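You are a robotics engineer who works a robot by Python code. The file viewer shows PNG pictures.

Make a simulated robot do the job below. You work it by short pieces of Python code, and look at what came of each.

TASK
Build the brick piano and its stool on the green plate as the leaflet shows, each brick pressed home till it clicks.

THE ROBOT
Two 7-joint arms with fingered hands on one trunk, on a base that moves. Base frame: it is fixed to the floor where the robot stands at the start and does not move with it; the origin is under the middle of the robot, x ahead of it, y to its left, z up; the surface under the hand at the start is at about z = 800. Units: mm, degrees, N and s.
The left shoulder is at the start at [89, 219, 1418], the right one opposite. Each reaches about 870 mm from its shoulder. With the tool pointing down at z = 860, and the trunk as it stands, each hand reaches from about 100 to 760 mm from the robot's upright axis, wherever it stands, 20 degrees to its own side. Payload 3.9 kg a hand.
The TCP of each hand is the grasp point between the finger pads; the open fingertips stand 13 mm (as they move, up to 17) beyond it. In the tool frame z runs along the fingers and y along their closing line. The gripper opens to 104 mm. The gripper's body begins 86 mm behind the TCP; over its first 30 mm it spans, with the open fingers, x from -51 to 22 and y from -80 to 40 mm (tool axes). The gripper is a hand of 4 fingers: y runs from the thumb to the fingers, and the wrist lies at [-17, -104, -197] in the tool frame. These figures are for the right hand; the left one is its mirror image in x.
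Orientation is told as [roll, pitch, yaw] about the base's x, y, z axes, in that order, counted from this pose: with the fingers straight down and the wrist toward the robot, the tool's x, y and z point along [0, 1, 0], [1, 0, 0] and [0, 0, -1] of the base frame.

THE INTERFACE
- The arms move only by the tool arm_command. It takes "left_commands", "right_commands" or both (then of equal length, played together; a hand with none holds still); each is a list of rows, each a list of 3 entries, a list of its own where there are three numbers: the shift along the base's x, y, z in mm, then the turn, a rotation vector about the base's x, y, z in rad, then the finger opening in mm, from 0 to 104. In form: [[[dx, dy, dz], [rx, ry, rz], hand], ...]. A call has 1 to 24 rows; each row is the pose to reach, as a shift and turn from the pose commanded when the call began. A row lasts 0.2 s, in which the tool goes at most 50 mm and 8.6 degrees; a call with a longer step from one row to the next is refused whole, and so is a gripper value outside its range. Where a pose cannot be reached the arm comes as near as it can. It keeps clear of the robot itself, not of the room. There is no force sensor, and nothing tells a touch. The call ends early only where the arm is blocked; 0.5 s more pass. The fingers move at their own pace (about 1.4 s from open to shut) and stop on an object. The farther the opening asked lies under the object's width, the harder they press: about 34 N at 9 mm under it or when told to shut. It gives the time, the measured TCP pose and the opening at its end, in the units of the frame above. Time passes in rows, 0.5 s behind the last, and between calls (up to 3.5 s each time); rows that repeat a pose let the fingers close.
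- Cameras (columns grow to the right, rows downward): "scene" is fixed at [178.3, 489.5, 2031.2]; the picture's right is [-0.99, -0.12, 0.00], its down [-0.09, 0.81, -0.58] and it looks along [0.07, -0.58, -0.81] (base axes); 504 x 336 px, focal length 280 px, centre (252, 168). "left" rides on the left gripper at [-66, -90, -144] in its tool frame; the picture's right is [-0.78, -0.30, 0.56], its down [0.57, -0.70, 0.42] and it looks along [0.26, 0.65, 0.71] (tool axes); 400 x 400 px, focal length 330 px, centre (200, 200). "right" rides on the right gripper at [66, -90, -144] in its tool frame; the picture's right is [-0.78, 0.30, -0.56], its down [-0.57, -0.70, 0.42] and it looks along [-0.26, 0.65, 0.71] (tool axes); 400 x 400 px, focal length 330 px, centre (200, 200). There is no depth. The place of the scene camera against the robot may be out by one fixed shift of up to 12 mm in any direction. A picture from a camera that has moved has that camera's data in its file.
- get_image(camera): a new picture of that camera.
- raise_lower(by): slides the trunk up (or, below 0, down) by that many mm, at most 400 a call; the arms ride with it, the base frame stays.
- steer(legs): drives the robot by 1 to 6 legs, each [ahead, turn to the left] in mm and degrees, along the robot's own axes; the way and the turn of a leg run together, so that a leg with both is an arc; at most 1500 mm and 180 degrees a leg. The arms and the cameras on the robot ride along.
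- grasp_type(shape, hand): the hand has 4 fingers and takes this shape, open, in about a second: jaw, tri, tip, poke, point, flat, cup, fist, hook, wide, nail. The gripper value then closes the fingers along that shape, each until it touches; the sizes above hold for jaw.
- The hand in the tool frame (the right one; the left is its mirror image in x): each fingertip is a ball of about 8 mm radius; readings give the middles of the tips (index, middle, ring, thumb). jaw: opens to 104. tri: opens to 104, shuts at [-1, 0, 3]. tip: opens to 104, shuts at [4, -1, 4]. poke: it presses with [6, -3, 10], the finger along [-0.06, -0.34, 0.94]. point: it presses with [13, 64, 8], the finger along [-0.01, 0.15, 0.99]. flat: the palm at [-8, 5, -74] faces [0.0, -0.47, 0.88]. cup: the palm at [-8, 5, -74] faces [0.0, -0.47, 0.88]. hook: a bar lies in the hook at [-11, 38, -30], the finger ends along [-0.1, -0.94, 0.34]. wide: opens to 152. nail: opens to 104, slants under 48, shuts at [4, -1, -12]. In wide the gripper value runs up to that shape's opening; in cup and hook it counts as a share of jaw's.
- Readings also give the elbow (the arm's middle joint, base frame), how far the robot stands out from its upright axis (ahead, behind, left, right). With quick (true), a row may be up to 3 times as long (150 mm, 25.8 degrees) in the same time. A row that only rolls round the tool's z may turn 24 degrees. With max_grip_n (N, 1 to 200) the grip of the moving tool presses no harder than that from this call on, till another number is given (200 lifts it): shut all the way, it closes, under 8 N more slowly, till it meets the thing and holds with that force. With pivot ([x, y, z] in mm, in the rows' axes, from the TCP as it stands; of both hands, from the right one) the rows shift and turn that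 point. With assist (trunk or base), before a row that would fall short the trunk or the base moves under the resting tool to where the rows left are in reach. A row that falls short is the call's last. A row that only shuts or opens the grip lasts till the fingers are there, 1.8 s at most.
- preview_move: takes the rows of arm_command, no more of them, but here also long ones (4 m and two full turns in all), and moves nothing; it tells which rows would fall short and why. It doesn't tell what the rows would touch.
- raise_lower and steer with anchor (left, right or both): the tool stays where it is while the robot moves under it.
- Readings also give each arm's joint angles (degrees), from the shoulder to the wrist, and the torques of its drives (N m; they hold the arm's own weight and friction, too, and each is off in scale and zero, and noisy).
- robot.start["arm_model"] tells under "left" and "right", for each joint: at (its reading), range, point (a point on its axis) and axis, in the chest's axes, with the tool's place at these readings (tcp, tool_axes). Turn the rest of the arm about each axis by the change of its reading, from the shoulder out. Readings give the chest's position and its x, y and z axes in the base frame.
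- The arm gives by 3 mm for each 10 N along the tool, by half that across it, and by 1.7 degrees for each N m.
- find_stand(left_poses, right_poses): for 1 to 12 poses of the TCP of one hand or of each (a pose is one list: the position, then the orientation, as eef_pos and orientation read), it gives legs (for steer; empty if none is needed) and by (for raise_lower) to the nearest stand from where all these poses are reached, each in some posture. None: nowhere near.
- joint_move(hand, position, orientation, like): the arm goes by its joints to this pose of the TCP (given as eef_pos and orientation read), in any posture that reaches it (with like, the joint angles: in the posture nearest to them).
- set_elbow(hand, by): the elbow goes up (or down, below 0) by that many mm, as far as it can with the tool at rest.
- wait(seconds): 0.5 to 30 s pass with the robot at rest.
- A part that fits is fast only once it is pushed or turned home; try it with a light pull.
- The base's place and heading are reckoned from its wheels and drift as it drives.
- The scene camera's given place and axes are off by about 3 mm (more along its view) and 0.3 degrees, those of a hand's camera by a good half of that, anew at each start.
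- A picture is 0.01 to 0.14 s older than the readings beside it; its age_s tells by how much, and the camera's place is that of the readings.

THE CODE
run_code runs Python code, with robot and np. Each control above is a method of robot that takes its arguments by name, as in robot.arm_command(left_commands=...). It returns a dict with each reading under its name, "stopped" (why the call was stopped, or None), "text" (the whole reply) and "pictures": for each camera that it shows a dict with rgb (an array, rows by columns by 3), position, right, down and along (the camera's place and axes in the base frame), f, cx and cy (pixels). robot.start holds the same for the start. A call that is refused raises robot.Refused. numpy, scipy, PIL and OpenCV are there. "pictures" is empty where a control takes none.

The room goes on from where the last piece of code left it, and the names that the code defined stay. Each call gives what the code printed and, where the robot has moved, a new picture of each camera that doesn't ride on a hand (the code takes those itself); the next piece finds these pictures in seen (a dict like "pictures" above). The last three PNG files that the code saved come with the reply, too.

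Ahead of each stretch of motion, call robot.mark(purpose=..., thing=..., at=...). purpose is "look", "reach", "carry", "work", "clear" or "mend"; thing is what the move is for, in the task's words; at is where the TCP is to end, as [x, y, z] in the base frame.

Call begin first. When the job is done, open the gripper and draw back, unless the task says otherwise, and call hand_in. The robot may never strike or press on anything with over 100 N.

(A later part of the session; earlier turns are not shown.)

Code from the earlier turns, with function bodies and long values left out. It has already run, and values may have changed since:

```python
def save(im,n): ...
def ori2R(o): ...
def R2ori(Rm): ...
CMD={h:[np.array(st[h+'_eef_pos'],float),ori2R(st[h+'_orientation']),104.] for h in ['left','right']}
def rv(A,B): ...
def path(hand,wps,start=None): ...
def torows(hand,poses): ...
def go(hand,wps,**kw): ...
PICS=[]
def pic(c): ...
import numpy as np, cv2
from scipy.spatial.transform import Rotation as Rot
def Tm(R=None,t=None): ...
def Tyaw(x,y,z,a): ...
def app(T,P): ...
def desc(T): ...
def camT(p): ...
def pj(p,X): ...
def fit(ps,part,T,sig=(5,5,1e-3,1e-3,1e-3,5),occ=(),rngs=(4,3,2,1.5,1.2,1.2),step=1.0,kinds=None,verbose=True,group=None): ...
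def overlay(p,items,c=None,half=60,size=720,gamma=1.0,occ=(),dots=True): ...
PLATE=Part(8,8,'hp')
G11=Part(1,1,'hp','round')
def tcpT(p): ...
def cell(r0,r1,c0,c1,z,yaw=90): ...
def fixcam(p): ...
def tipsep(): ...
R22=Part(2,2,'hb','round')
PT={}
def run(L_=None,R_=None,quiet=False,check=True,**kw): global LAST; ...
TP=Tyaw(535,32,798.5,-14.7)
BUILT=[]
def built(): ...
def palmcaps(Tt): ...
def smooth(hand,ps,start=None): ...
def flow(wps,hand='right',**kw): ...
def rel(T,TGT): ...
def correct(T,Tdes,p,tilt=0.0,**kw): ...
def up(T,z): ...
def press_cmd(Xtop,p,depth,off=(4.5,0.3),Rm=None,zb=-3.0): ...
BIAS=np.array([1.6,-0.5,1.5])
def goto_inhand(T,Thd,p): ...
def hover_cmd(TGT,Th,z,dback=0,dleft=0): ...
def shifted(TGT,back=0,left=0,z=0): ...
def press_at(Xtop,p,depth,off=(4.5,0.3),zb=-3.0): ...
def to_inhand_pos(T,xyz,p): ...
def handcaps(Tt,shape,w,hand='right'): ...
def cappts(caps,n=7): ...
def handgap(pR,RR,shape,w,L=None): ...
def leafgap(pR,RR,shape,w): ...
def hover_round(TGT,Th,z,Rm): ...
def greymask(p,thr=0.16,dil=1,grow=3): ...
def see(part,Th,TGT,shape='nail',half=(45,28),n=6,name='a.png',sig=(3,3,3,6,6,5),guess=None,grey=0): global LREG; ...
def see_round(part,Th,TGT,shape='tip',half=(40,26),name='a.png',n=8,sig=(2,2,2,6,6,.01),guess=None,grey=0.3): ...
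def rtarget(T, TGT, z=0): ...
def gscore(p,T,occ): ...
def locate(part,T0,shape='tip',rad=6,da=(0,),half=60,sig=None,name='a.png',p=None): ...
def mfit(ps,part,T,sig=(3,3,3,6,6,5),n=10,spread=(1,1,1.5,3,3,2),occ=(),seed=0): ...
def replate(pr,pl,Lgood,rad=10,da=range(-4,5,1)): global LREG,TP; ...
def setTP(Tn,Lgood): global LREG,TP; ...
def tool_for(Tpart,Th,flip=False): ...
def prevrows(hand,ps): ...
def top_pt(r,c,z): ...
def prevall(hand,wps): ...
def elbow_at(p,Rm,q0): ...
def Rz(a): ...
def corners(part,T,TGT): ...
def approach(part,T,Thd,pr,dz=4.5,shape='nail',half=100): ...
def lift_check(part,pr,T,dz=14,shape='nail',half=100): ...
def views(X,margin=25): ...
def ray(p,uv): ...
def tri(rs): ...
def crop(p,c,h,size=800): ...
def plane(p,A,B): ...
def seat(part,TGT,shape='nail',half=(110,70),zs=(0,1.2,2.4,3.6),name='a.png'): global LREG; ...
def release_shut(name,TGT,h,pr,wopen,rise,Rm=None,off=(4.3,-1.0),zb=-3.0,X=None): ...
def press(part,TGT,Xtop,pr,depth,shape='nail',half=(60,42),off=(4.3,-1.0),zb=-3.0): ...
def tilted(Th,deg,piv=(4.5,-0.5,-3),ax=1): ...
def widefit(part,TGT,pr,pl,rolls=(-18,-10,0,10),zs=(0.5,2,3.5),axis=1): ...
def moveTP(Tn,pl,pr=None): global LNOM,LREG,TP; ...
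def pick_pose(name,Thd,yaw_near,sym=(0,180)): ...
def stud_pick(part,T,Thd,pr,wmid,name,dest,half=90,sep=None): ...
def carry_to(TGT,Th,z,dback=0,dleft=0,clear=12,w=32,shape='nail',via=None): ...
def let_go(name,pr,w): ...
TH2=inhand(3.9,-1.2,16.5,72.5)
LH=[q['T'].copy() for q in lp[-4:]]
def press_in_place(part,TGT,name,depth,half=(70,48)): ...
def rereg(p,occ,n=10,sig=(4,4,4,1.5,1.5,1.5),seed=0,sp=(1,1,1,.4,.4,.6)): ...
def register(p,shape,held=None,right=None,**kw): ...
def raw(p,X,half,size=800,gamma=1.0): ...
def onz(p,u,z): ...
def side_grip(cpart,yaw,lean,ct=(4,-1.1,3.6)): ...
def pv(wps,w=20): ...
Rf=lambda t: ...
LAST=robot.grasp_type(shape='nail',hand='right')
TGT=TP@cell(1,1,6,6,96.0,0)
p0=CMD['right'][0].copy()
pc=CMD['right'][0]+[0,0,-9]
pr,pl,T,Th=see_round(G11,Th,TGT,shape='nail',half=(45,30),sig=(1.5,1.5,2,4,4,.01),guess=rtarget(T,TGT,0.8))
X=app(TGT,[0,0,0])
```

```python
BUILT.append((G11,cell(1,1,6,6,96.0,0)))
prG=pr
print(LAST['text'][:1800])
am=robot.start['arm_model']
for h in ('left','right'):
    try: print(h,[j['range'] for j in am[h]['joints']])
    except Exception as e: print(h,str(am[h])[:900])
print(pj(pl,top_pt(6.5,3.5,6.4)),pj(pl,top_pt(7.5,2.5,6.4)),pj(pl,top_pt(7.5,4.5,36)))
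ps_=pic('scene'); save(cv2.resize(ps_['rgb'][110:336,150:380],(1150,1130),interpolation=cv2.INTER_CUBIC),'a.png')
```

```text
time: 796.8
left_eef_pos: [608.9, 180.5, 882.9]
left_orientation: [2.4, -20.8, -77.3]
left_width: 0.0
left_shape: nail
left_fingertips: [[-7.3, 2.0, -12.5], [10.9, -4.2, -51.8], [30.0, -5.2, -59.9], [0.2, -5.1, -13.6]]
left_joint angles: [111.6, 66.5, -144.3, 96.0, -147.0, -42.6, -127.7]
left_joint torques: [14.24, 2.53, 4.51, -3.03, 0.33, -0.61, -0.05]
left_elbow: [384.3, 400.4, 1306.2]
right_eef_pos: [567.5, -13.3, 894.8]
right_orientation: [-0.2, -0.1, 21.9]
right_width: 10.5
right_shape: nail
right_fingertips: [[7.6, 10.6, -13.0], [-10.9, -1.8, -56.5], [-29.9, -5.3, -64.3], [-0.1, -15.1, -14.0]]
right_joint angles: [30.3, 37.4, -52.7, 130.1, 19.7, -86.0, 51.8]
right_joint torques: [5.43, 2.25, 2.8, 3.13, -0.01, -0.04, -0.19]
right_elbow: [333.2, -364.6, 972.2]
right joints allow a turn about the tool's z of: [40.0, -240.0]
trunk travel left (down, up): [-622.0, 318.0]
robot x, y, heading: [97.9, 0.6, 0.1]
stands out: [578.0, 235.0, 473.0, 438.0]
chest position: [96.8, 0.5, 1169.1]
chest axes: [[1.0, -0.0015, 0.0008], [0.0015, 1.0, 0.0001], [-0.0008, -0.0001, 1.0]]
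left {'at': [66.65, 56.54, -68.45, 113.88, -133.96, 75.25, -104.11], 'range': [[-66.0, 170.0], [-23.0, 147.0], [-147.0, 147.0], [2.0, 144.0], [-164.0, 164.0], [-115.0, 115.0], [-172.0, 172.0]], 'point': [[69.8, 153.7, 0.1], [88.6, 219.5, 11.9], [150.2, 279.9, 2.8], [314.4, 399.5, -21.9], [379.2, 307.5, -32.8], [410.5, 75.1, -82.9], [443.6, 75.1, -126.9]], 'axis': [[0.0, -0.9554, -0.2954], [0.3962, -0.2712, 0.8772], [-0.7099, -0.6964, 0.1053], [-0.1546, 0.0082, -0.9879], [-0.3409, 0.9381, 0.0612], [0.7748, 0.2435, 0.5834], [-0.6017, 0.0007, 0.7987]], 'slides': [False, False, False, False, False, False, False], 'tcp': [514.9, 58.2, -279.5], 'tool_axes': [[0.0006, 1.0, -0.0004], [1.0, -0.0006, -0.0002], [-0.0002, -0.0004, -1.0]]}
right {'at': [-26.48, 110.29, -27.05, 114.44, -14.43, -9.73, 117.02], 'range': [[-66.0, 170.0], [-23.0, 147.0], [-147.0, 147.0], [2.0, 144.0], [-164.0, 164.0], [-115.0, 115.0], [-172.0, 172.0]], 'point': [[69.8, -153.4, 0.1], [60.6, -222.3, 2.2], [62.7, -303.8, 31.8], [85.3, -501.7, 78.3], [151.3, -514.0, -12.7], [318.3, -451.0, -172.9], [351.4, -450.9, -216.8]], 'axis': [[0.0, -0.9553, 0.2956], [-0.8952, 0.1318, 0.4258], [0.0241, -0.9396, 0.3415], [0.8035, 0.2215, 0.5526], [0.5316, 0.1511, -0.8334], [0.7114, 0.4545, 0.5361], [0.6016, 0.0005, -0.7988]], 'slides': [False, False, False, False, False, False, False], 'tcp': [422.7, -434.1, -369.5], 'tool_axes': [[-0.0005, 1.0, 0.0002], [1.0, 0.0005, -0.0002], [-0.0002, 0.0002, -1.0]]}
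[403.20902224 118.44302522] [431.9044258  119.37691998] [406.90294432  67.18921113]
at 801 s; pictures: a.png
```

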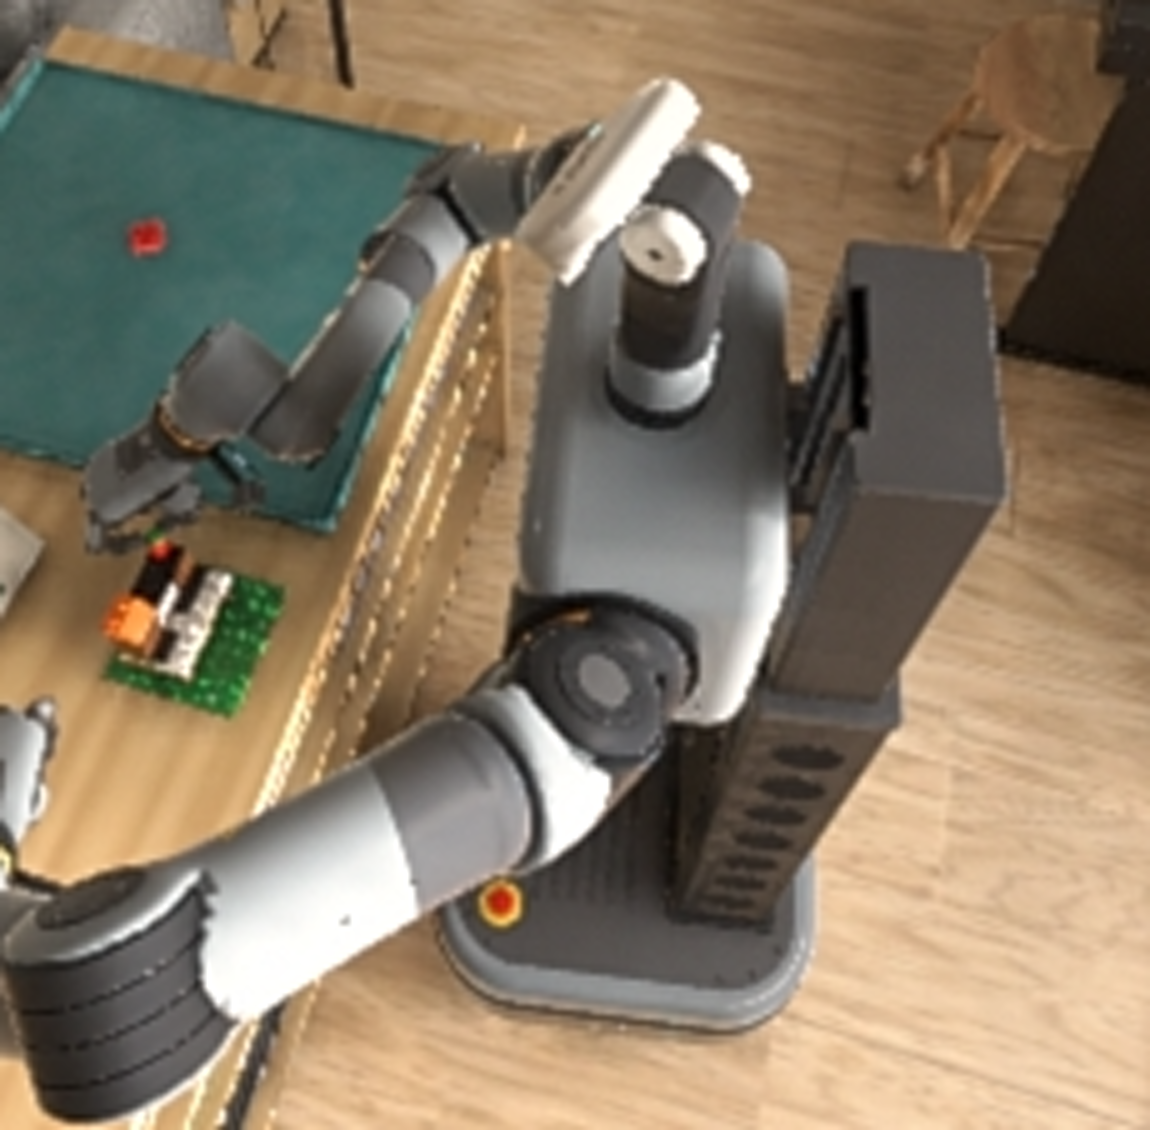

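```python
f=lambda u,z: onz(ps_,np.array(u)/5.+[150,110],z).round()
print('table edge',f((525,128),798),f((275,800),798),f((130,1130),798))
print('cab floor',f((410,720),0),f((500,450),0),f((275,1125),0),f((330,950),0))
for z in (60,150,220): print('base',z,f((438,915),z),f((815,915),z),f((620,1015),z))
Ts=PT['stool'][1]
for a in (0,90,180,270):
    pg,Rg=tool_for(Ts@Tyaw(0,0,0,a),TH2)
    if abs(R2ori(Rg)[2])<45: break
print(a,pg,R2ori(Rg))
r=robot.find_stand(right_poses=[[*map(float,pg),*map(float,R2ori(Rg))],[*map(float,pg+[0,0,30]),*map(float,R2ori(Rg))]]); print(r['text'])
p0,Rc0,_=CMD['right']
print(pv([(p0+[0,0,40],Rc0),([680,-200,910],Rg),(pg+[0,0,30],Rg),(pg,Rg)]))
```

```text
table edge [ 291. -623.  798.] [419. 171. 798.] [476. 424. 798.]
cab floor [ 403. -169.    0.] [ 326. -631.    0.] [490. 355.   0.] [460. 149.   0.]
base 60 [319. 101.  60.] [-172.   43.   60.] [ 73. 190.  60.]
base 150 [313. 119. 150.] [-156.   63.  150.] [ 78. 204. 150.]
base 220 [308. 132. 220.] [-144.   79.  220.] [ 82. 215. 220.]
0 [ 927.32655894 -202.81931291  822.49996372] [-0.00000529 -0.00000199 -5.96188233]
legs: [[0.0, -90.0], [75.0, 0.0], [0.0, 150.0]]
by: -100.0
right hand would fall short: row 3, 4 (row 3: the arm is stretched; short by 7.0 mm and 0.0 degrees; the last pose is in reach with the trunk moved by -100.0 mm; with assist the robot looks for a place from which the rows are in reach)
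at 803 s; pictures: scene
```

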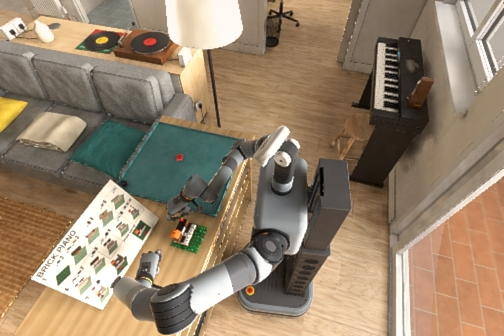

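```python
byid={q['id']:q for q in PICS}
def pitched(Th,deg,piv=(4.2,-1,-3),ax=0):
    # lean about the part axis that lies across the closing line; + brings the wrist toward the thumb side
    a=Th[:3,ax]*np.sign(Th[0,ax]); D=Tm(Rot.from_rotvec(np.radians(-deg)*a).as_matrix(),[0,0,0]); P=Tm(None,piv)
    return P@D@np.linalg.inv(P)@Th
for d in (0,5,-5):
    pg,Rg=tool_for(Ts,pitched(TH2,d,ax=1)); wr=pg+Rg@[-17,-104,-197]; print(d,pg.round(1),R2ori(Rg).round(1),wr.round(),np.linalg.norm(wr-[187,-219,1188]).round(),np.linalg.norm(wr-[187,-219,1143]).round(),leafgap(pg,Rg,'nail',22))
L=[q for q in PICS if q['cam']=='right' and 'T' in q and (lambda u,d:d>0 and 20<u[0]<380 and 10<u[1]<125)(pj(q,np.array([840,-80,860.])),(np.array([840,-80,860.])-camT(q)[:3,3])@camT(q)[:3,2])]
L.sort(key=lambda q:np.linalg.norm(camT(q)[:3,3]-[840,-80,860])); print([(q['id'],camT(q)[:3,3].round()) for q in L[:10]])
ims=[]
for q in (L[0],L[4]):
    im=cv2.resize(q['rgb'],(800,800),interpolation=cv2.INTER_CUBIC)
    for X in ([696,-37,801],[821,-66,1078],[758,-51,940],[890,-82,800],[926,-199,815]):
        u=pj(q,np.array(X,float))*2; cv2.circle(im,(int(u[0]),int(u[1])),5,(255,0,255),-1)
    ims.append(im)
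save(np.hstack(ims),'a.png')
```

```text
0 [ 927.3 -202.8  822.5] [-0. -0. -6.] [ 822. -209. 1019.] 657.0 647.0 74.4
5 [ 927.1 -202.9  822.5] [-1.5  4.8 -6. ] [ 839. -205. 1028.] 672.0 662.0 78.4
-5 [ 927.6 -202.8  822.5] [ 1.5 -4.8 -6. ] [ 806. -212. 1010.] 644.0 633.0 72.0
[(80, array([ 661., -211.,  971.])), (81, array([ 661., -211.,  971.])), (82, array([ 658., -212., 1001.])), (79, array([ 660., -209., 1012.])), (191, array([ 578., -139.,  952.])), (190, array([ 578., -141.,  953.])), (192, array([ 575., -140.,  963.])), (189, array([ 579., -141.,  979.])), (252, array([ 447., -129.,  971.])), (253, array([ 446., -127.,  969.]))]
at 803 s; pictures: a.png
```

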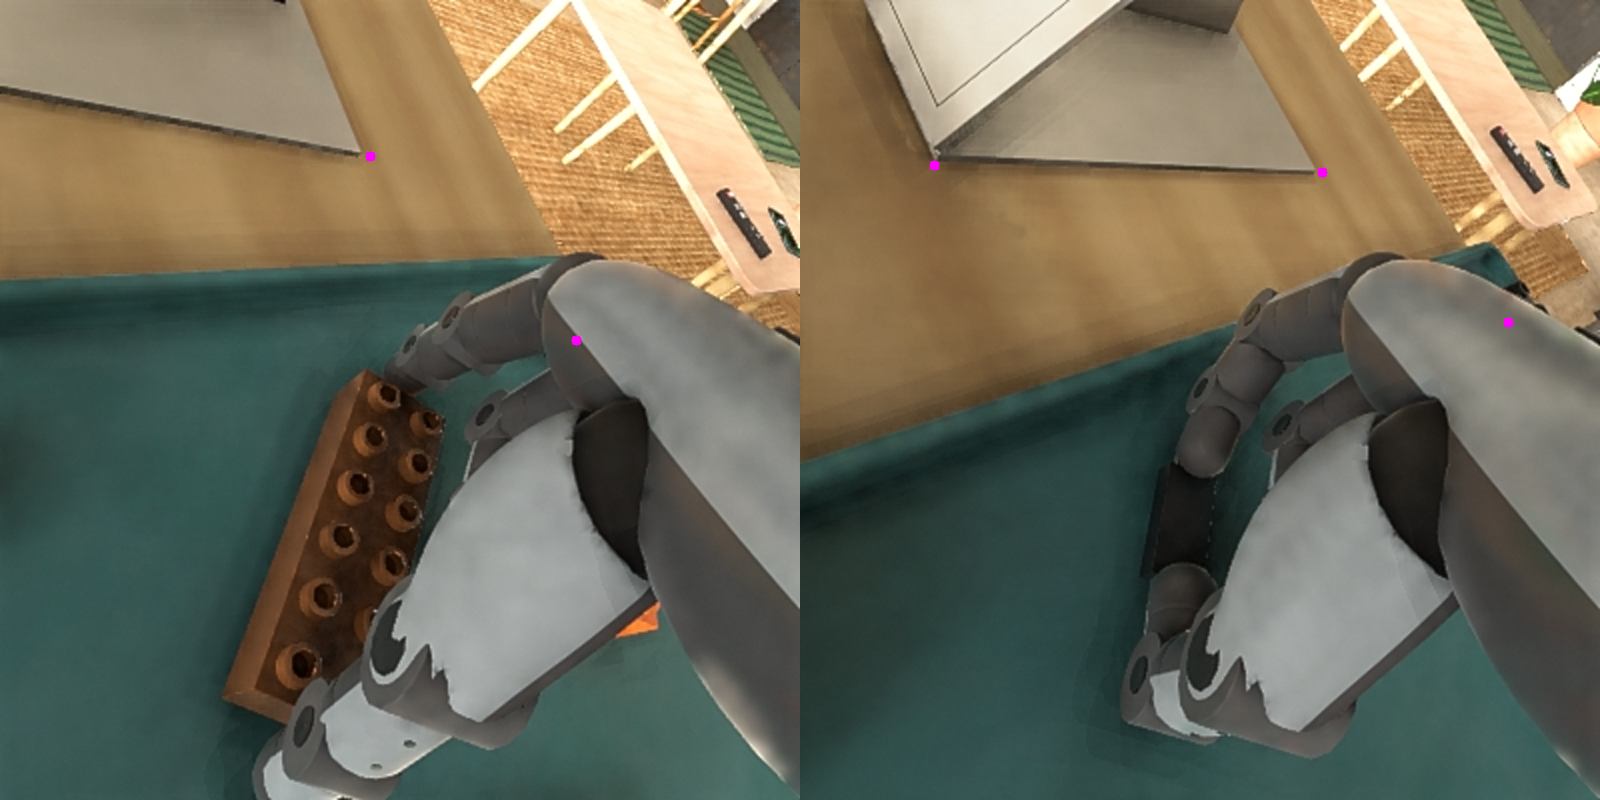

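```python
Thd=pitched(TH2,-5,ax=1)
pg,Rg=tool_for(Ts,Thd)
pL0,RL0,_=CMD['left']; pL0=pL0.copy()
pL1=pL0+[-32,0,8]
print(robot.preview_move(left_commands=torows('left',[(pL1,RL0,0)]))['text'].split('\n')[0])
p0=CMD['right'][0].copy(); load=tcpT(prG)[2,3]-p0[2]+0.2
robot.mark(purpose='clear',thing='green round plate',at=list(p0+[0,0,load+25]))
go('right',[dict(p=p0+[0,0,load]),dict(w=19)])
p1=CMD['right'][0].copy()
flow([dict(p=p1+[0,0,12],v=6),dict(p=p1+[2,-6,26],v=18),dict(p=p1+[14,-60,32],R=ori2R([0,0,17]),w=25)])
pr=pic('right'); pl=pic('left'); B_=BUILT.pop(); T9=TP@B_[1]
register(pr,'nail',held=(G11,T9)); register(pl,'nail',held=(G11,T9),right=pr)
T=fit([pr,pl],G11,T9,sig=(.5,.5,3,3,3,.01),rngs=(2,1.5,1.2),occ=built()); rel(T,T9); BUILT.append(B_)
X=top_pt(1.5,4,80)
save(np.hstack([raw(pr,X,90,gamma=.7),raw(pl,X,70,gamma=.8)]),'a.png')
```

```text
every row is in reach
right t 806.6 pos [569.2 -15.2 895.3] ori [-0.2, 0.2, 21.9] w 19.3 | err [ 1.7 -1.2  0.7] [-0.3  0.1 -0.1] stop None
right t 808.4 pos [581.3 -74.7 925.9] ori [-0.1, 0.3, 17.2] w 25.9 | err [-0.2 -0.7 -0.7] [-0.2  0.3  0.2] stop None
reg right [1.82, 1.34, 0.97] [529.09  34.82 798.68  -0.02   0.42  -9.86]
reg left [1.97] [535.7   36.58 798.88   0.03   0.03 -13.77]
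fit [565.41 -11.43 894.37   0.7    0.11 -13.8 ] sd [0.22 0.21 0.21 1.45 1.48 0.01] n 285 inl 0.70
off target: back -0.22 left 0.11 up -0.13 | rot about back 0.7 left 0.1 up -0.0
at 809 s; pictures: scene, a.png
```

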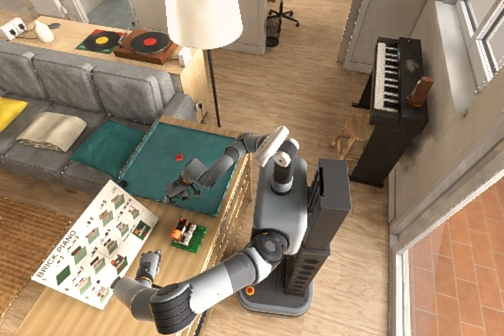

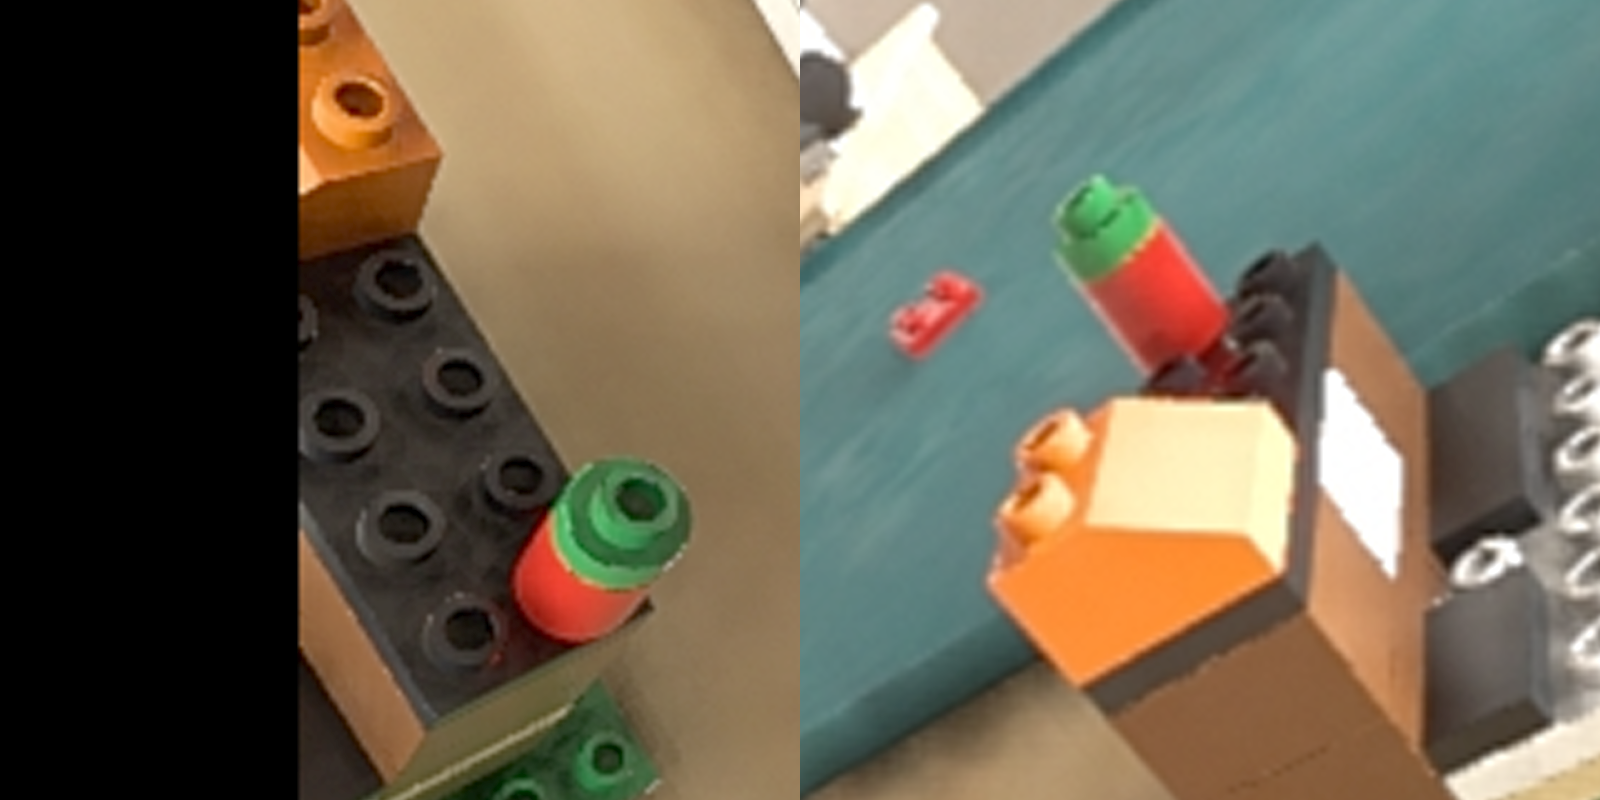

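```python
plOld=pl
moveTP(Tyaw(529.4,35.2,798.5,-10.0),pl); LH.clear()
robot.mark(purpose='reach',thing='black round 2x2 brick',at=list(pg))
R_=smooth('right',path('right',[dict(p=[660,-175,930],R=Rg),dict(p=pg+[-75,-12,100],v=40)]))
print(len(R_),min(leafgap(p,r,'nail',25) for p,r,_ in R_))
L_=path('left',[dict(p=pL1,n=len(R_))])
run(L_,R_)
LAST=robot.raise_lower(by=-50); print(LAST['stopped'],LAST['chest position'],LAST['left_eef_pos'],LAST['right_eef_pos'])
for h in ('left','right'): CMD[h][0]=CMD[h][0]+[0,0,-50]
wps=[dict(p=pg+[-14,-2,36],v=32),dict(p=pg+[0,0,22],v=20)]
print(prevall('right',wps+[dict(p=pg+[0,0,-2])]))
flow(wps); print(LAST['right_joint angles'])
pr,T=locate(R22,Ts,shape='nail',rad=8,da=(-8,-4,0,4,8),half=70)
```

```text
10 83.1
left t 811.3 pos [578.2 182.4 889.7] ori [2.4, -20.8, -77.3] w 0.0 | err [-1.2  0.8  0.4] [-0.2 -0.2  0.2] stop None
right t 811.3 pos [ 852.4 -215.3  924.4] ori [1.4, -4.5, -6.1] w 25.9 | err [-0.2 -0.5  1.9] [-0.1  0.3 -0.1] stop None
None [97.0, 0.6, 1119.7] [578.5, 182.4, 841.0] [852.1, -215.3, 874.3]
(4, 'every row is in reach')
right t 813.9 pos [ 928.4 -202.3  846.8] ori [1.4, -4.5, -6.0] w 25.9 | err [0.8 0.5 2.3] [-0.1  0.3  0. ] stop None
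[65.4, 22.4, -42.5, 38.6, 35.2, -51.6, 34.9]
fit [ 925.38 -199.43  805.16   -0.     -0.     11.56] sd [0.45 0.32 0.8  0.01 0.01 0.78] n 320 inl 0.79
score 0.53 in hand [  0.59  -4.59  38.46 179.87  -4.67  72.45] (array([  9.5,  19. , -12. ]), array([ -0.3, -21.9, -13.9]), np.float64(42.1), array([-10.8,  -4. , -46. ]))
at 814 s; pictures: scene, a.png
```

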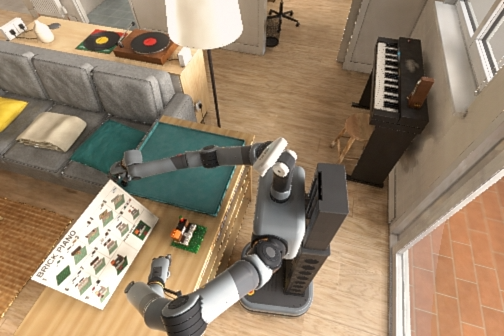

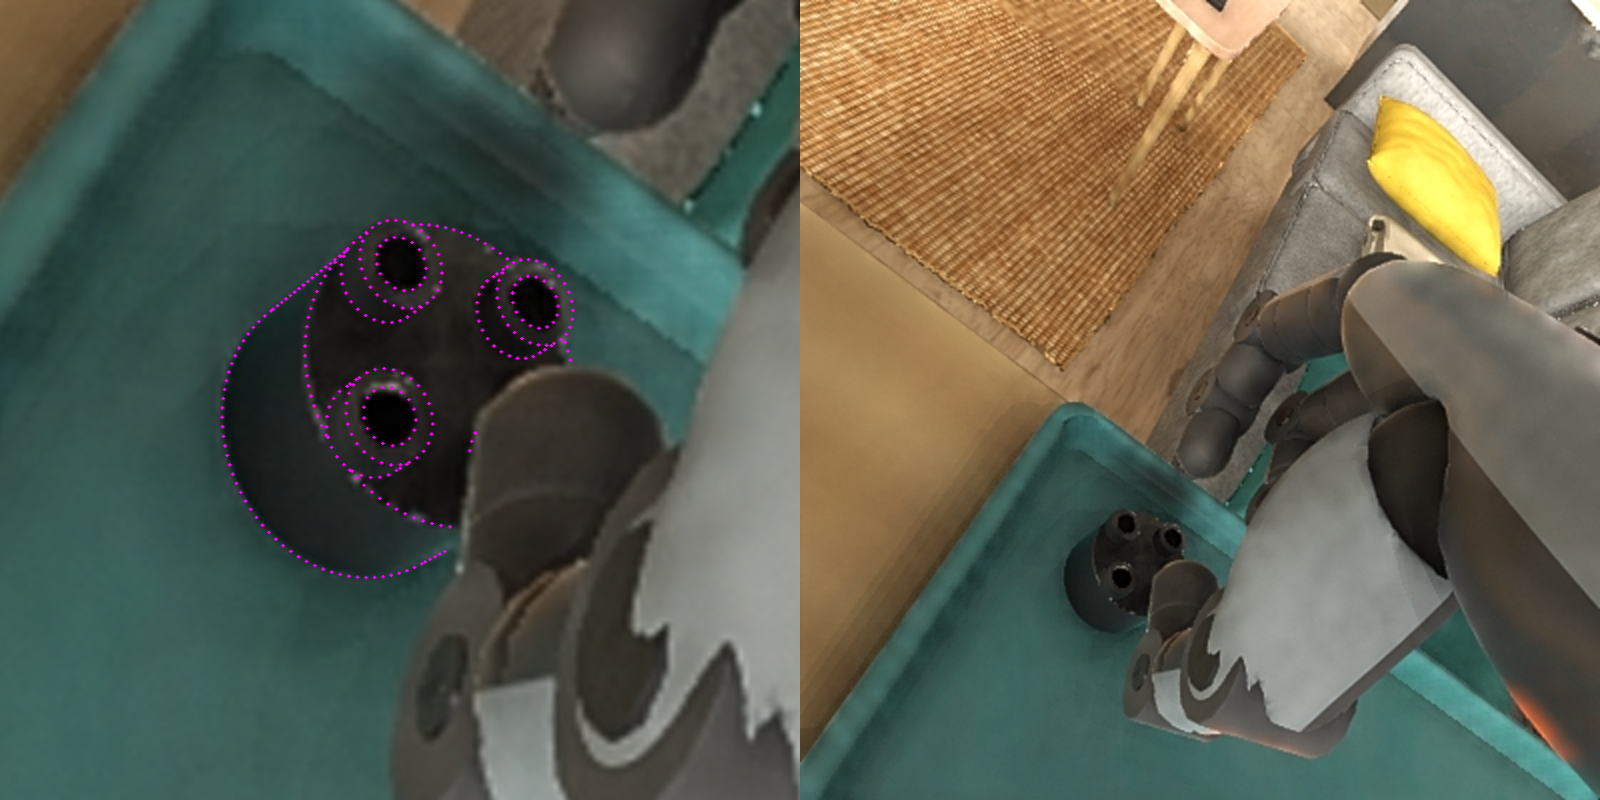

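```python
TGT=TP@cell(6,7,3,4,6.4,90)
T[2,3]=805.6
pr,T,Th=stud_pick(R22,T,Thd,pr,21.5,'black round 2x2 brick',TGT,half=70,sep=32)
print(desc(Thd))
```

```text
right t 816.9 pos [ 927.3 -205.9  826.3] ori [1.5, -5.0, -6.1] w 25.9 | err [ 0.1 -1.  -0.4] [ 0.   0.1 -0.1] stop None
fit [ 927.95 -199.75  804.25   -0.     -0.     11.25] sd [0.5  0.32 0.76 0.01 0.01 0.68] n 339 inl 0.72
score 0.50 in hand [   3.97   -2.75   20.76 -179.99   -5.08   72.76] (array([  9.5,  19. , -12. ]), array([ -0.3, -21.9, -13.9]), np.float64(42.1), array([-10.8,  -4. , -46. ]))
right t 820.3 pos [ 926.9 -205.6  823.5] ori [1.5, -5.0, -6.1] w 16.1 | err [-0.8 -1.3  1.3] [ 0.   0.1 -0.1] stop None
fit [ 928.54 -200.37  804.16    0.29   -0.45   11.62] sd [0.56 0.36 0.8  0.61 0.78 0.84] n 276 inl 0.83
score 0.51 in hand [   2.13   -1.46   18.78 -179.75   -4.63   72.47] (array([  8.5,  14. , -11.6]), array([ -0.1, -17.5, -13.4]), np.float64(32.7), array([-12.3,  -3.6, -55.2]))
right t 821.4 pos [ 928.9 -204.9  834.8] ori [1.5, -5.0, -6.1] w 14.6 | err [ 1.2 -0.6  0.6] [ 0.   0.1 -0.1] stop None
fit [ 929.65 -202.07  813.58    0.83   -0.19   11.31] sd [0.62 0.39 0.84 0.6  0.81 0.84] n 284 inl 0.82
score 0.54 in hand [   2.31   -1.8    19.5  -179.08   -5.05   72.66] (array([  7.8,  13.7, -11. ]), array([ -0.1, -17.5, -13.4]), np.float64(32.3), array([-12.3,  -3.6, -55.2]))
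[  3.39  -2.82  16.4  180.    -5.    72.5 ]
at 821 s; pictures: scene, a.png
```

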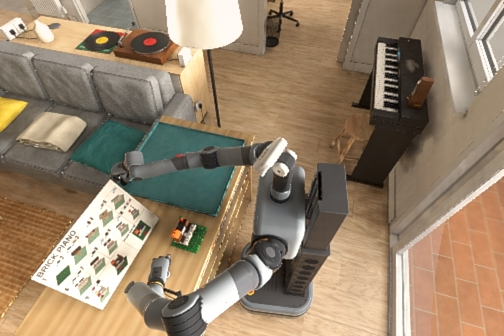

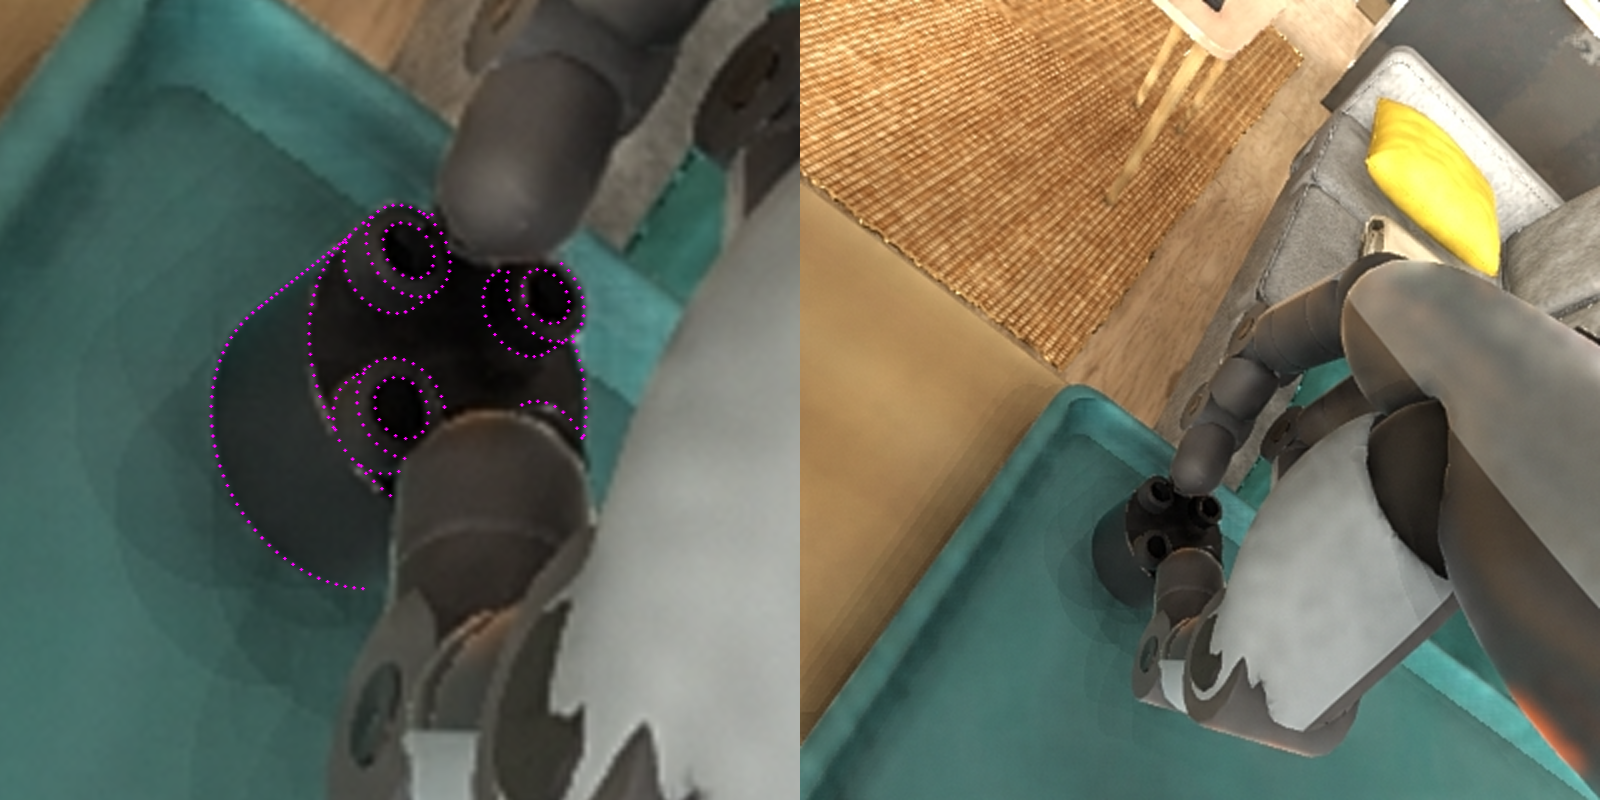

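```python
def pianogap(p,R_,shape,w,skip=0):
    A,ra=cappts(handcaps(Tm(R_,p),shape,w)); best=1e9
    for part,T_ in built()[:len(BUILT)-skip]:
        Q=(A-T_[:3,3])@T_[:3,:3]; lo=np.array([-8*part.nx,-8*part.ny,0]); hi=np.array([8*part.nx,8*part.ny,part.h+4.1])
        d=np.linalg.norm(Q-np.clip(Q,lo,hi),axis=1)-ra; best=min(best,d.min())
    return round(best,1)
def elbow_fk(q,hand='right'):
    m=am[hand]; P=np.array(m['point'],float); A=np.array(m['axis'],float); M=np.eye(4)
    for i in range(3):
        D=Tm(Rot.from_rotvec(np.radians(q[i]-m['at'][i])*A[i]).as_matrix(),[0,0,0]); M=M@Tm(None,P[i])@D@Tm(None,-P[i])
    return app(M,P[3])
print(elbow_fk([30.3,37.4,-52.7])+[96.8,.5,1169.1], elbow_fk([31.9,30.4,-43.8])+[96.8,.5,1169.1], elbow_fk([-21.9,74.2,-1.6])+[96.8,.5,1169.1], LAST['right_elbow'])
Th[:3,3]=Th[:3,3]+np.array([0.5,-0.7,-1.1])
B2=np.array([0,0,1.0])
ph,Rh=hover_cmd(TGT,Th,14,0,0); ph=ph-BIAS+B2; p0,Rc0,_=CMD['right']; p0=p0.copy()
a=rv(Rc0,Rh); print(np.degrees(a),ph,R2ori(Rh))
Rf=lambda t: Rot.from_rotvec(a*t).as_matrix()@Rc0
wps=[dict(p=p0+[-14,-2,18],v=16),dict(p=[820,-205,875],v=32),dict(p=[600,-185,880],R=Rf(.6),v=38),dict(p=[500,-105,872],R=Rh,v=36),dict(p=ph+[-8,-40,22],v=34),dict(p=ph+[-1,-6,10],v=24),dict(p=ph)]
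ps=smooth('right',path('right',wps))
print(len(ps),min(handgap(p,R_,'nail',16)[0] for p,R_,_ in ps),min(leafgap(p,R_,'nail',16) for p,R_,_ in ps),[pianogap(p,R_,'nail',16) for p,R_,_ in ps[-10:]],pianogap(ph-[0,0,16],Rh,'nail',22))
print(prevall('right',wps+[dict(p=ph-[0,0,30])]))
```

```text
[ 333.5640896  -364.44838053  973.06023408] [ 346.93040461 -333.9509612   964.57529815] [ 127.56706797 -499.87542574 1091.4765194 ] [458.9, -255.2, 1032.5]
[-0.80742007 -0.39681123 68.572949  ] [485.19731178  42.91849486 838.41593741] [ 0.62867831 -5.09522536 62.67563512]
24 76.8 58.3 [np.float64(52.1), np.float64(39.9), np.float64(30.4), np.float64(24.1), np.float64(21.8), np.float64(23.2), np.float64(20.6), np.float64(11.5), np.float64(7.2), np.float64(6.4)] 3.7
(24, 'every row is in reach')
at 824 s; pictures: scene
```

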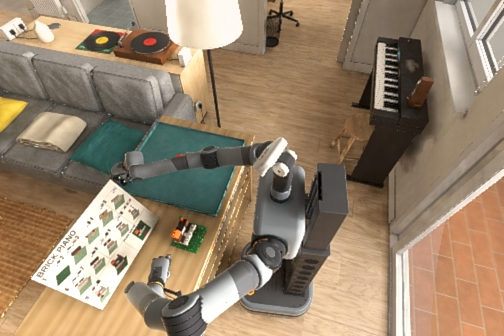

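```python
def drawcaps(im,p,Tt,shape,w,s,o):
    for a,b,r in handcaps(Tt,shape,w):
        for X in (a,b):
            u=(pj(p,X)-o)*s; d=(X-camT(p)[:3,3])@camT(p)[:3,2]
            cv2.circle(im,(int(u[0]),int(u[1])),int(r/d*330*s),(255,0,255),1)
    return im
pairs=[]
for i in range(1,len(PICS)):
    a,b=PICS[i-1],PICS[i]
    if a['cam']=='right' and b['cam']=='left' and 'T' in b and 'T' in a and a['tips'][0][2]<-8:
        pairs.append((a,b,R2ori(tcpT(a)[:3,:3])[2],tcpT(a)[:3,3]))
print([(b['id'],round(y),t.round().tolist()) for a,b,y,t in pairs[-26:]])
def pickpair(yaw): return min(pairs[-26:],key=lambda x:abs(x[2]-yaw)+(x[3][1]<-40)*100)
ims=[]
for yaw in (59,147):
    a,b,y,t=pickpair(yaw); im=cv2.resize(b['rgb'][0:180,100:320],None,fx=3.6,fy=3.6,interpolation=cv2.INTER_CUBIC)
    ims.append(drawcaps(im,b,tcpT(a),'nail',16,3.6,np.array([100,0])))
save(np.hstack(ims),'a.png')
```

```text
[(260, 59, [564.0, -3.0, 873.0]), (262, 59, [564.0, -4.0, 871.0]), (264, 58, [563.0, -3.0, 870.0]), (266, 58, [564.0, -2.0, 865.0]), (272, 59, [574.0, 31.0, 892.0]), (274, 60, [573.0, 29.0, 873.0]), (276, 59, [571.0, 28.0, 871.0]), (278, 59, [571.0, 29.0, 866.0]), (280, 59, [571.0, 29.0, 866.0]), (283, 59, [570.0, 29.0, 878.0]), (289, 58, [580.0, 64.0, 890.0]), (291, 60, [578.0, 60.0, 874.0]), (293, 60, [579.0, 59.0, 871.0]), (295, 60, [578.0, 60.0, 867.0]), (297, 60, [579.0, 58.0, 876.0]), (299, 60, [579.0, 58.0, 867.0]), (305, 149, [571.0, 33.0, 886.0]), (307, 145, [567.0, 32.0, 880.0]), (309, 146, [567.0, 33.0, 877.0]), (311, 146, [568.0, 33.0, 871.0]), (313, 101, [594.0, -91.0, 924.0]), (355, 19, [567.0, -14.0, 909.0]), (357, 18, [568.0, -14.0, 900.0]), (359, 18, [569.0, -15.0, 898.0]), (361, 18, [569.0, -15.0, 894.0]), (364, 13, [579.0, -77.0, 926.0])]
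at 824 s; pictures: a.png
```

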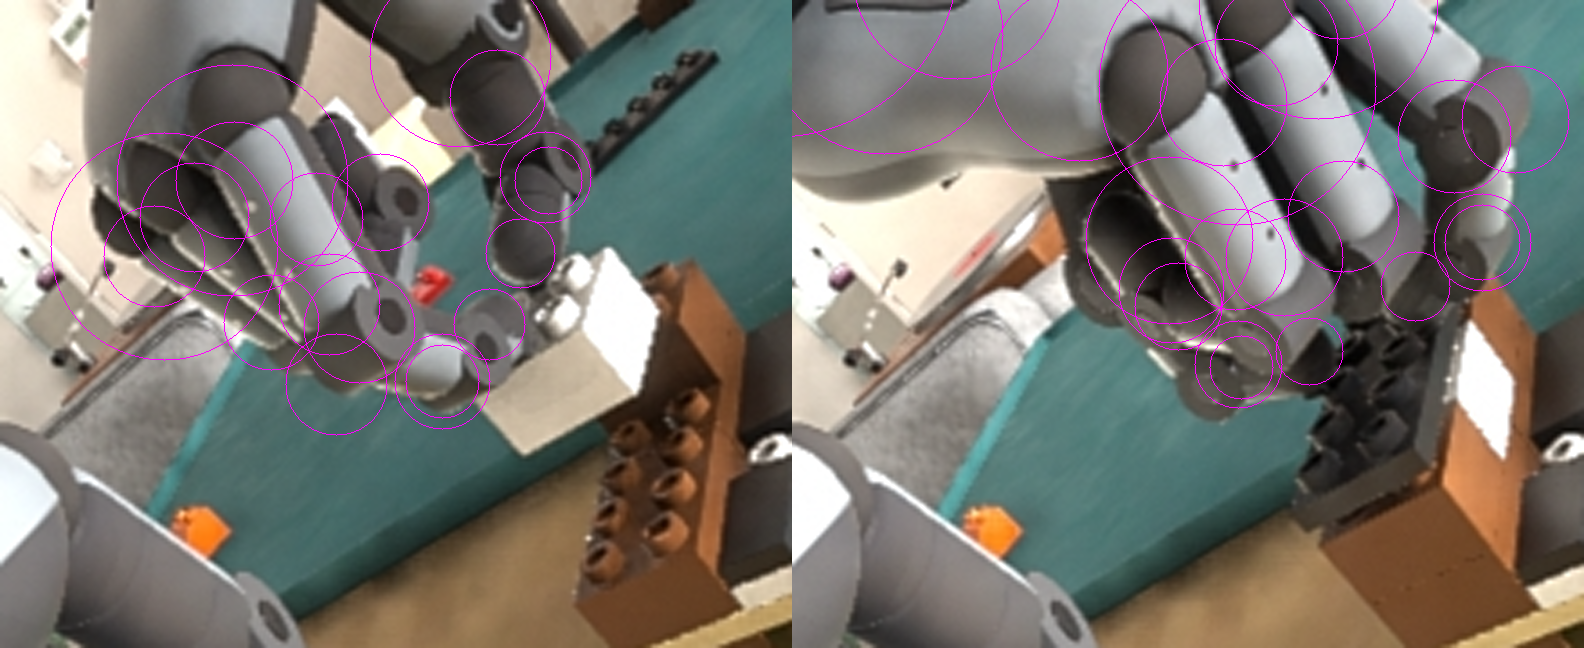

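```python
sel={b['id']:(a,b) for a,b,y,t in pairs}
ims=[];CC={}
for i in (305,313,272,355):
    a,b=sel[i]; X=app(tcpT(a),[-20,15,-40]); c=pj(b,X); CC[i]=c
    im=raw(b,X,55,size=800,gamma=.7).copy()
    for P_,col in ((a['tips'][1],(0,255,0)),(a['tips'][2],(255,0,0)),(a['tips'][0],(0,0,255))):
        u=(pj(b,app(tcpT(a),P_))-c)*800/110+400; cv2.circle(im,(int(u[0]),int(u[1])),6,col,-1)
    ims.append(im); print(i,np.round(a['tips'],0).tolist(),app(np.linalg.inv(tcpT(a)),camT(b)[:3,3]).round())
save(np.vstack([np.hstack(ims[:2]),np.hstack(ims[2:])]),'a.png')
```

```text
305 [[8.0, 14.0, -11.0], [-11.0, -3.0, -57.0], [-30.0, -5.0, -64.0], [0.0, -17.0, -12.0]] [-199.  182.  -91.]
313 [[9.0, 18.0, -12.0], [-11.0, -3.0, -46.0], [-30.0, -7.0, -54.0], [-1.0, -21.0, -13.0]] [ -6. 396. -43.]
272 [[8.0, 14.0, -11.0], [-10.0, -3.0, -57.0], [-30.0, -4.0, -63.0], [1.0, -18.0, -12.0]] [194. 194. -83.]
355 [[8.0, 11.0, -13.0], [-11.0, -2.0, -56.0], [-30.0, -5.0, -64.0], [-0.0, -15.0, -13.0]] [306.  68. -73.]
at 824 s; pictures: a.png
```

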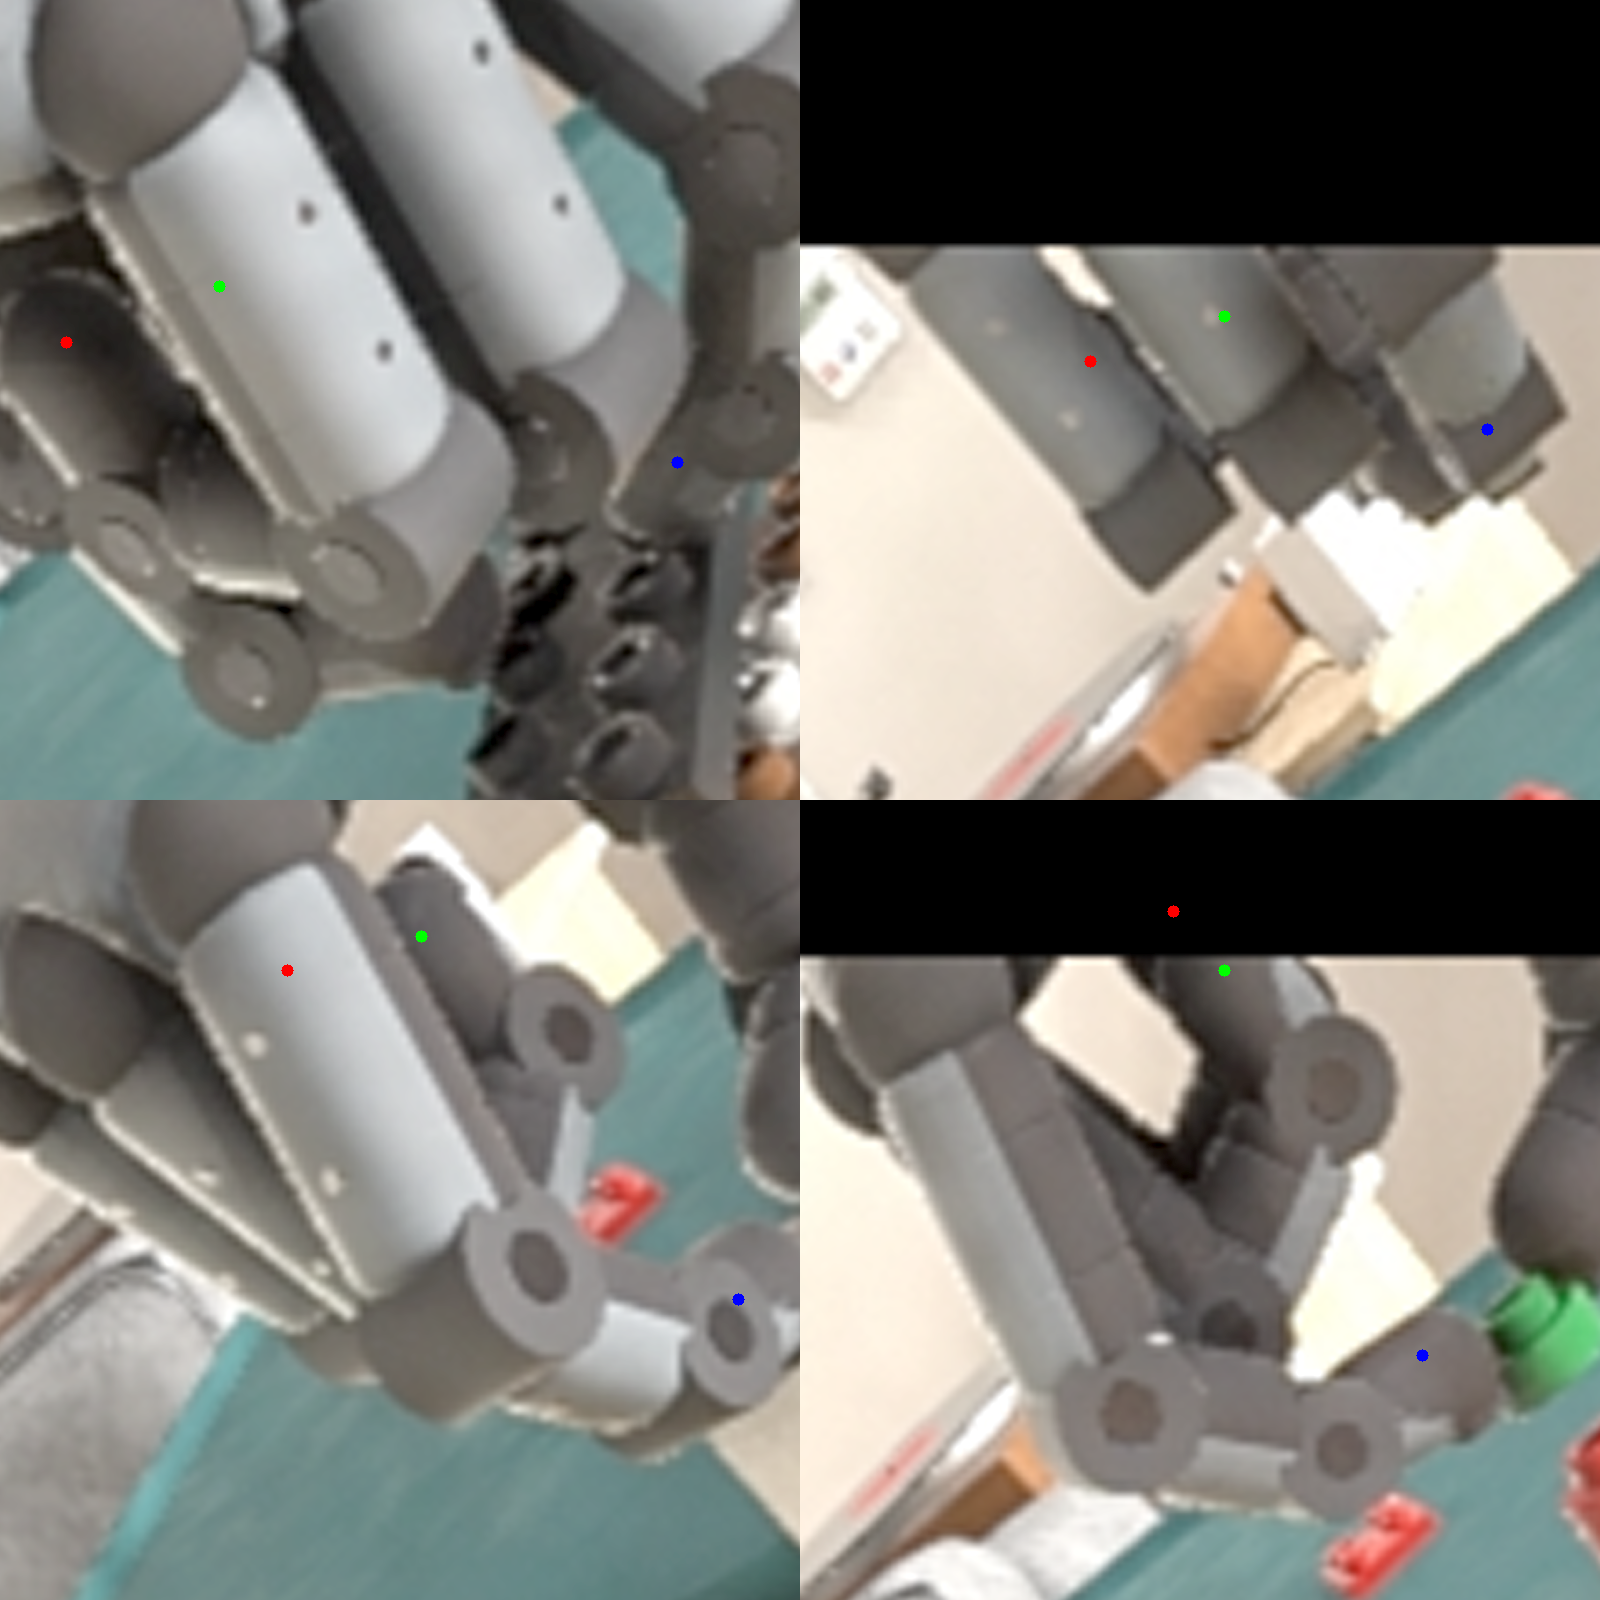

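```python
def toolpt(i,uv,ax,val):
    a,b=sel[i]; u=CC[i]+(np.array(uv)-400)*110/800; M=np.linalg.inv(tcpT(a))@camT(b)
    d=M[:3,:3]@np.array([(u[0]-200)/330,(u[1]-200)/330,1]); o=M[:3,3]; return (o+d*(val-o[ax])/d[ax]).round(1)
for x in (-41,-44,-47): print('ring PIP',toolpt(305,(350,575),0,x),'bottom',toolpt(305,(400,638),0,x),'DIP',toolpt(305,(130,545),0,x))
for y in (15,25): print('ring corners',toolpt(313,(348,592),1,y),toolpt(313,(435,515),1,y),'mid',toolpt(313,(492,528),1,y),'outer side',toolpt(313,(110,290),1,y+12))
print('mid PIP',toolpt(355,(428,522),0,-1),toolpt(305,(535,450),0,-21),'idx PIP',toolpt(355,(332,612),0,19),'DIP',toolpt(355,(542,648),0,17))
print('ring base',toolpt(305,(140,50),0,-37))
```

```text
ring PIP [-41.   16.6 -34.6] bottom [-41.   16.4 -26.9] DIP [-41.   -4.  -47.7]
ring PIP [-44.   19.8 -35.6] bottom [-44.   19.6 -28.1] DIP [-44.   -0.5 -48.5]
ring PIP [-47.   22.9 -36.7] bottom [-47.   22.7 -29.3] DIP [-47.    3.  -49.3]
ring corners [-41.8  15.  -26. ] [-25.6  15.  -25.8] mid [-20.3  15.  -19.5] outer side [-41.1  27.  -73.4]
ring corners [-40.9  25.  -26.5] [-25.1  25.  -26.3] mid [-19.9  25.  -20.1] outer side [-40.2  37.  -72.5]
mid PIP [ -1.   24.4 -30.1] [-21.   25.2 -29.6] idx PIP [ 19.   41.5 -33.4] DIP [ 17.   25.9 -13.8]
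ring base [-37.   31.8 -79.7]
at 824 s; pictures: none, as the robot has not moved
```

```python
run(None,ps); print(tipsep(),LAST['right_joint angles'],LAST['right_elbow'])
pl=pic('left'); pr=pic('right'); fixcam(pr); T0=tcpT(pr)@Th
register(pr,'nail',held=(R22,T0)); T0=tcpT(pr)@Th
register(pl,'nail',held=(R22,T0),right=pr,sig=(4,4,4,1,1,1)); print(pr['gs'],pl['gs'])
save(np.hstack([overlay(p,[(R22,T0)]+built()+[(PLATE,TP)],c=(200,200),half=200,size=800,gamma=.7) for p in (pr,pl)]),'b.png')
```

```text
right t 831.2 pos [484.9  42.5 839. ] ori [0.3, -5.0, 62.8] w 13.8 | err [-0.3 -0.4  0.6] [-0.2 -0.2  0.1] stop None
(array([  7.8,  13.7, -11. ]), array([ -0.1, -17.5, -13.4]), np.float64(32.3), array([-11.3,  -2.7, -56.3])) [5.8, 11.9, -41.5, 134.6, 22.8, -88.0, -6.9] [220.1, -262.9, 835.1]
reg right [0.92, 1.04, 1.03, 1.01, 1.05] [530.78  34.94 797.02  -0.16   0.28 -11.46]
right [1.69, 1.69, 1.69, 1.53, 1.46, 1.04, 1.03, 0.79] [529.87  35.51 798.83   0.22   0.37  -8.88]
reg left [0.84, 2.01] [532.79  35.15 801.03  -0.39  -0.02  -9.99]
1.6900476039212573 2.009504356255581
at 831 s; pictures: scene, b.png
```

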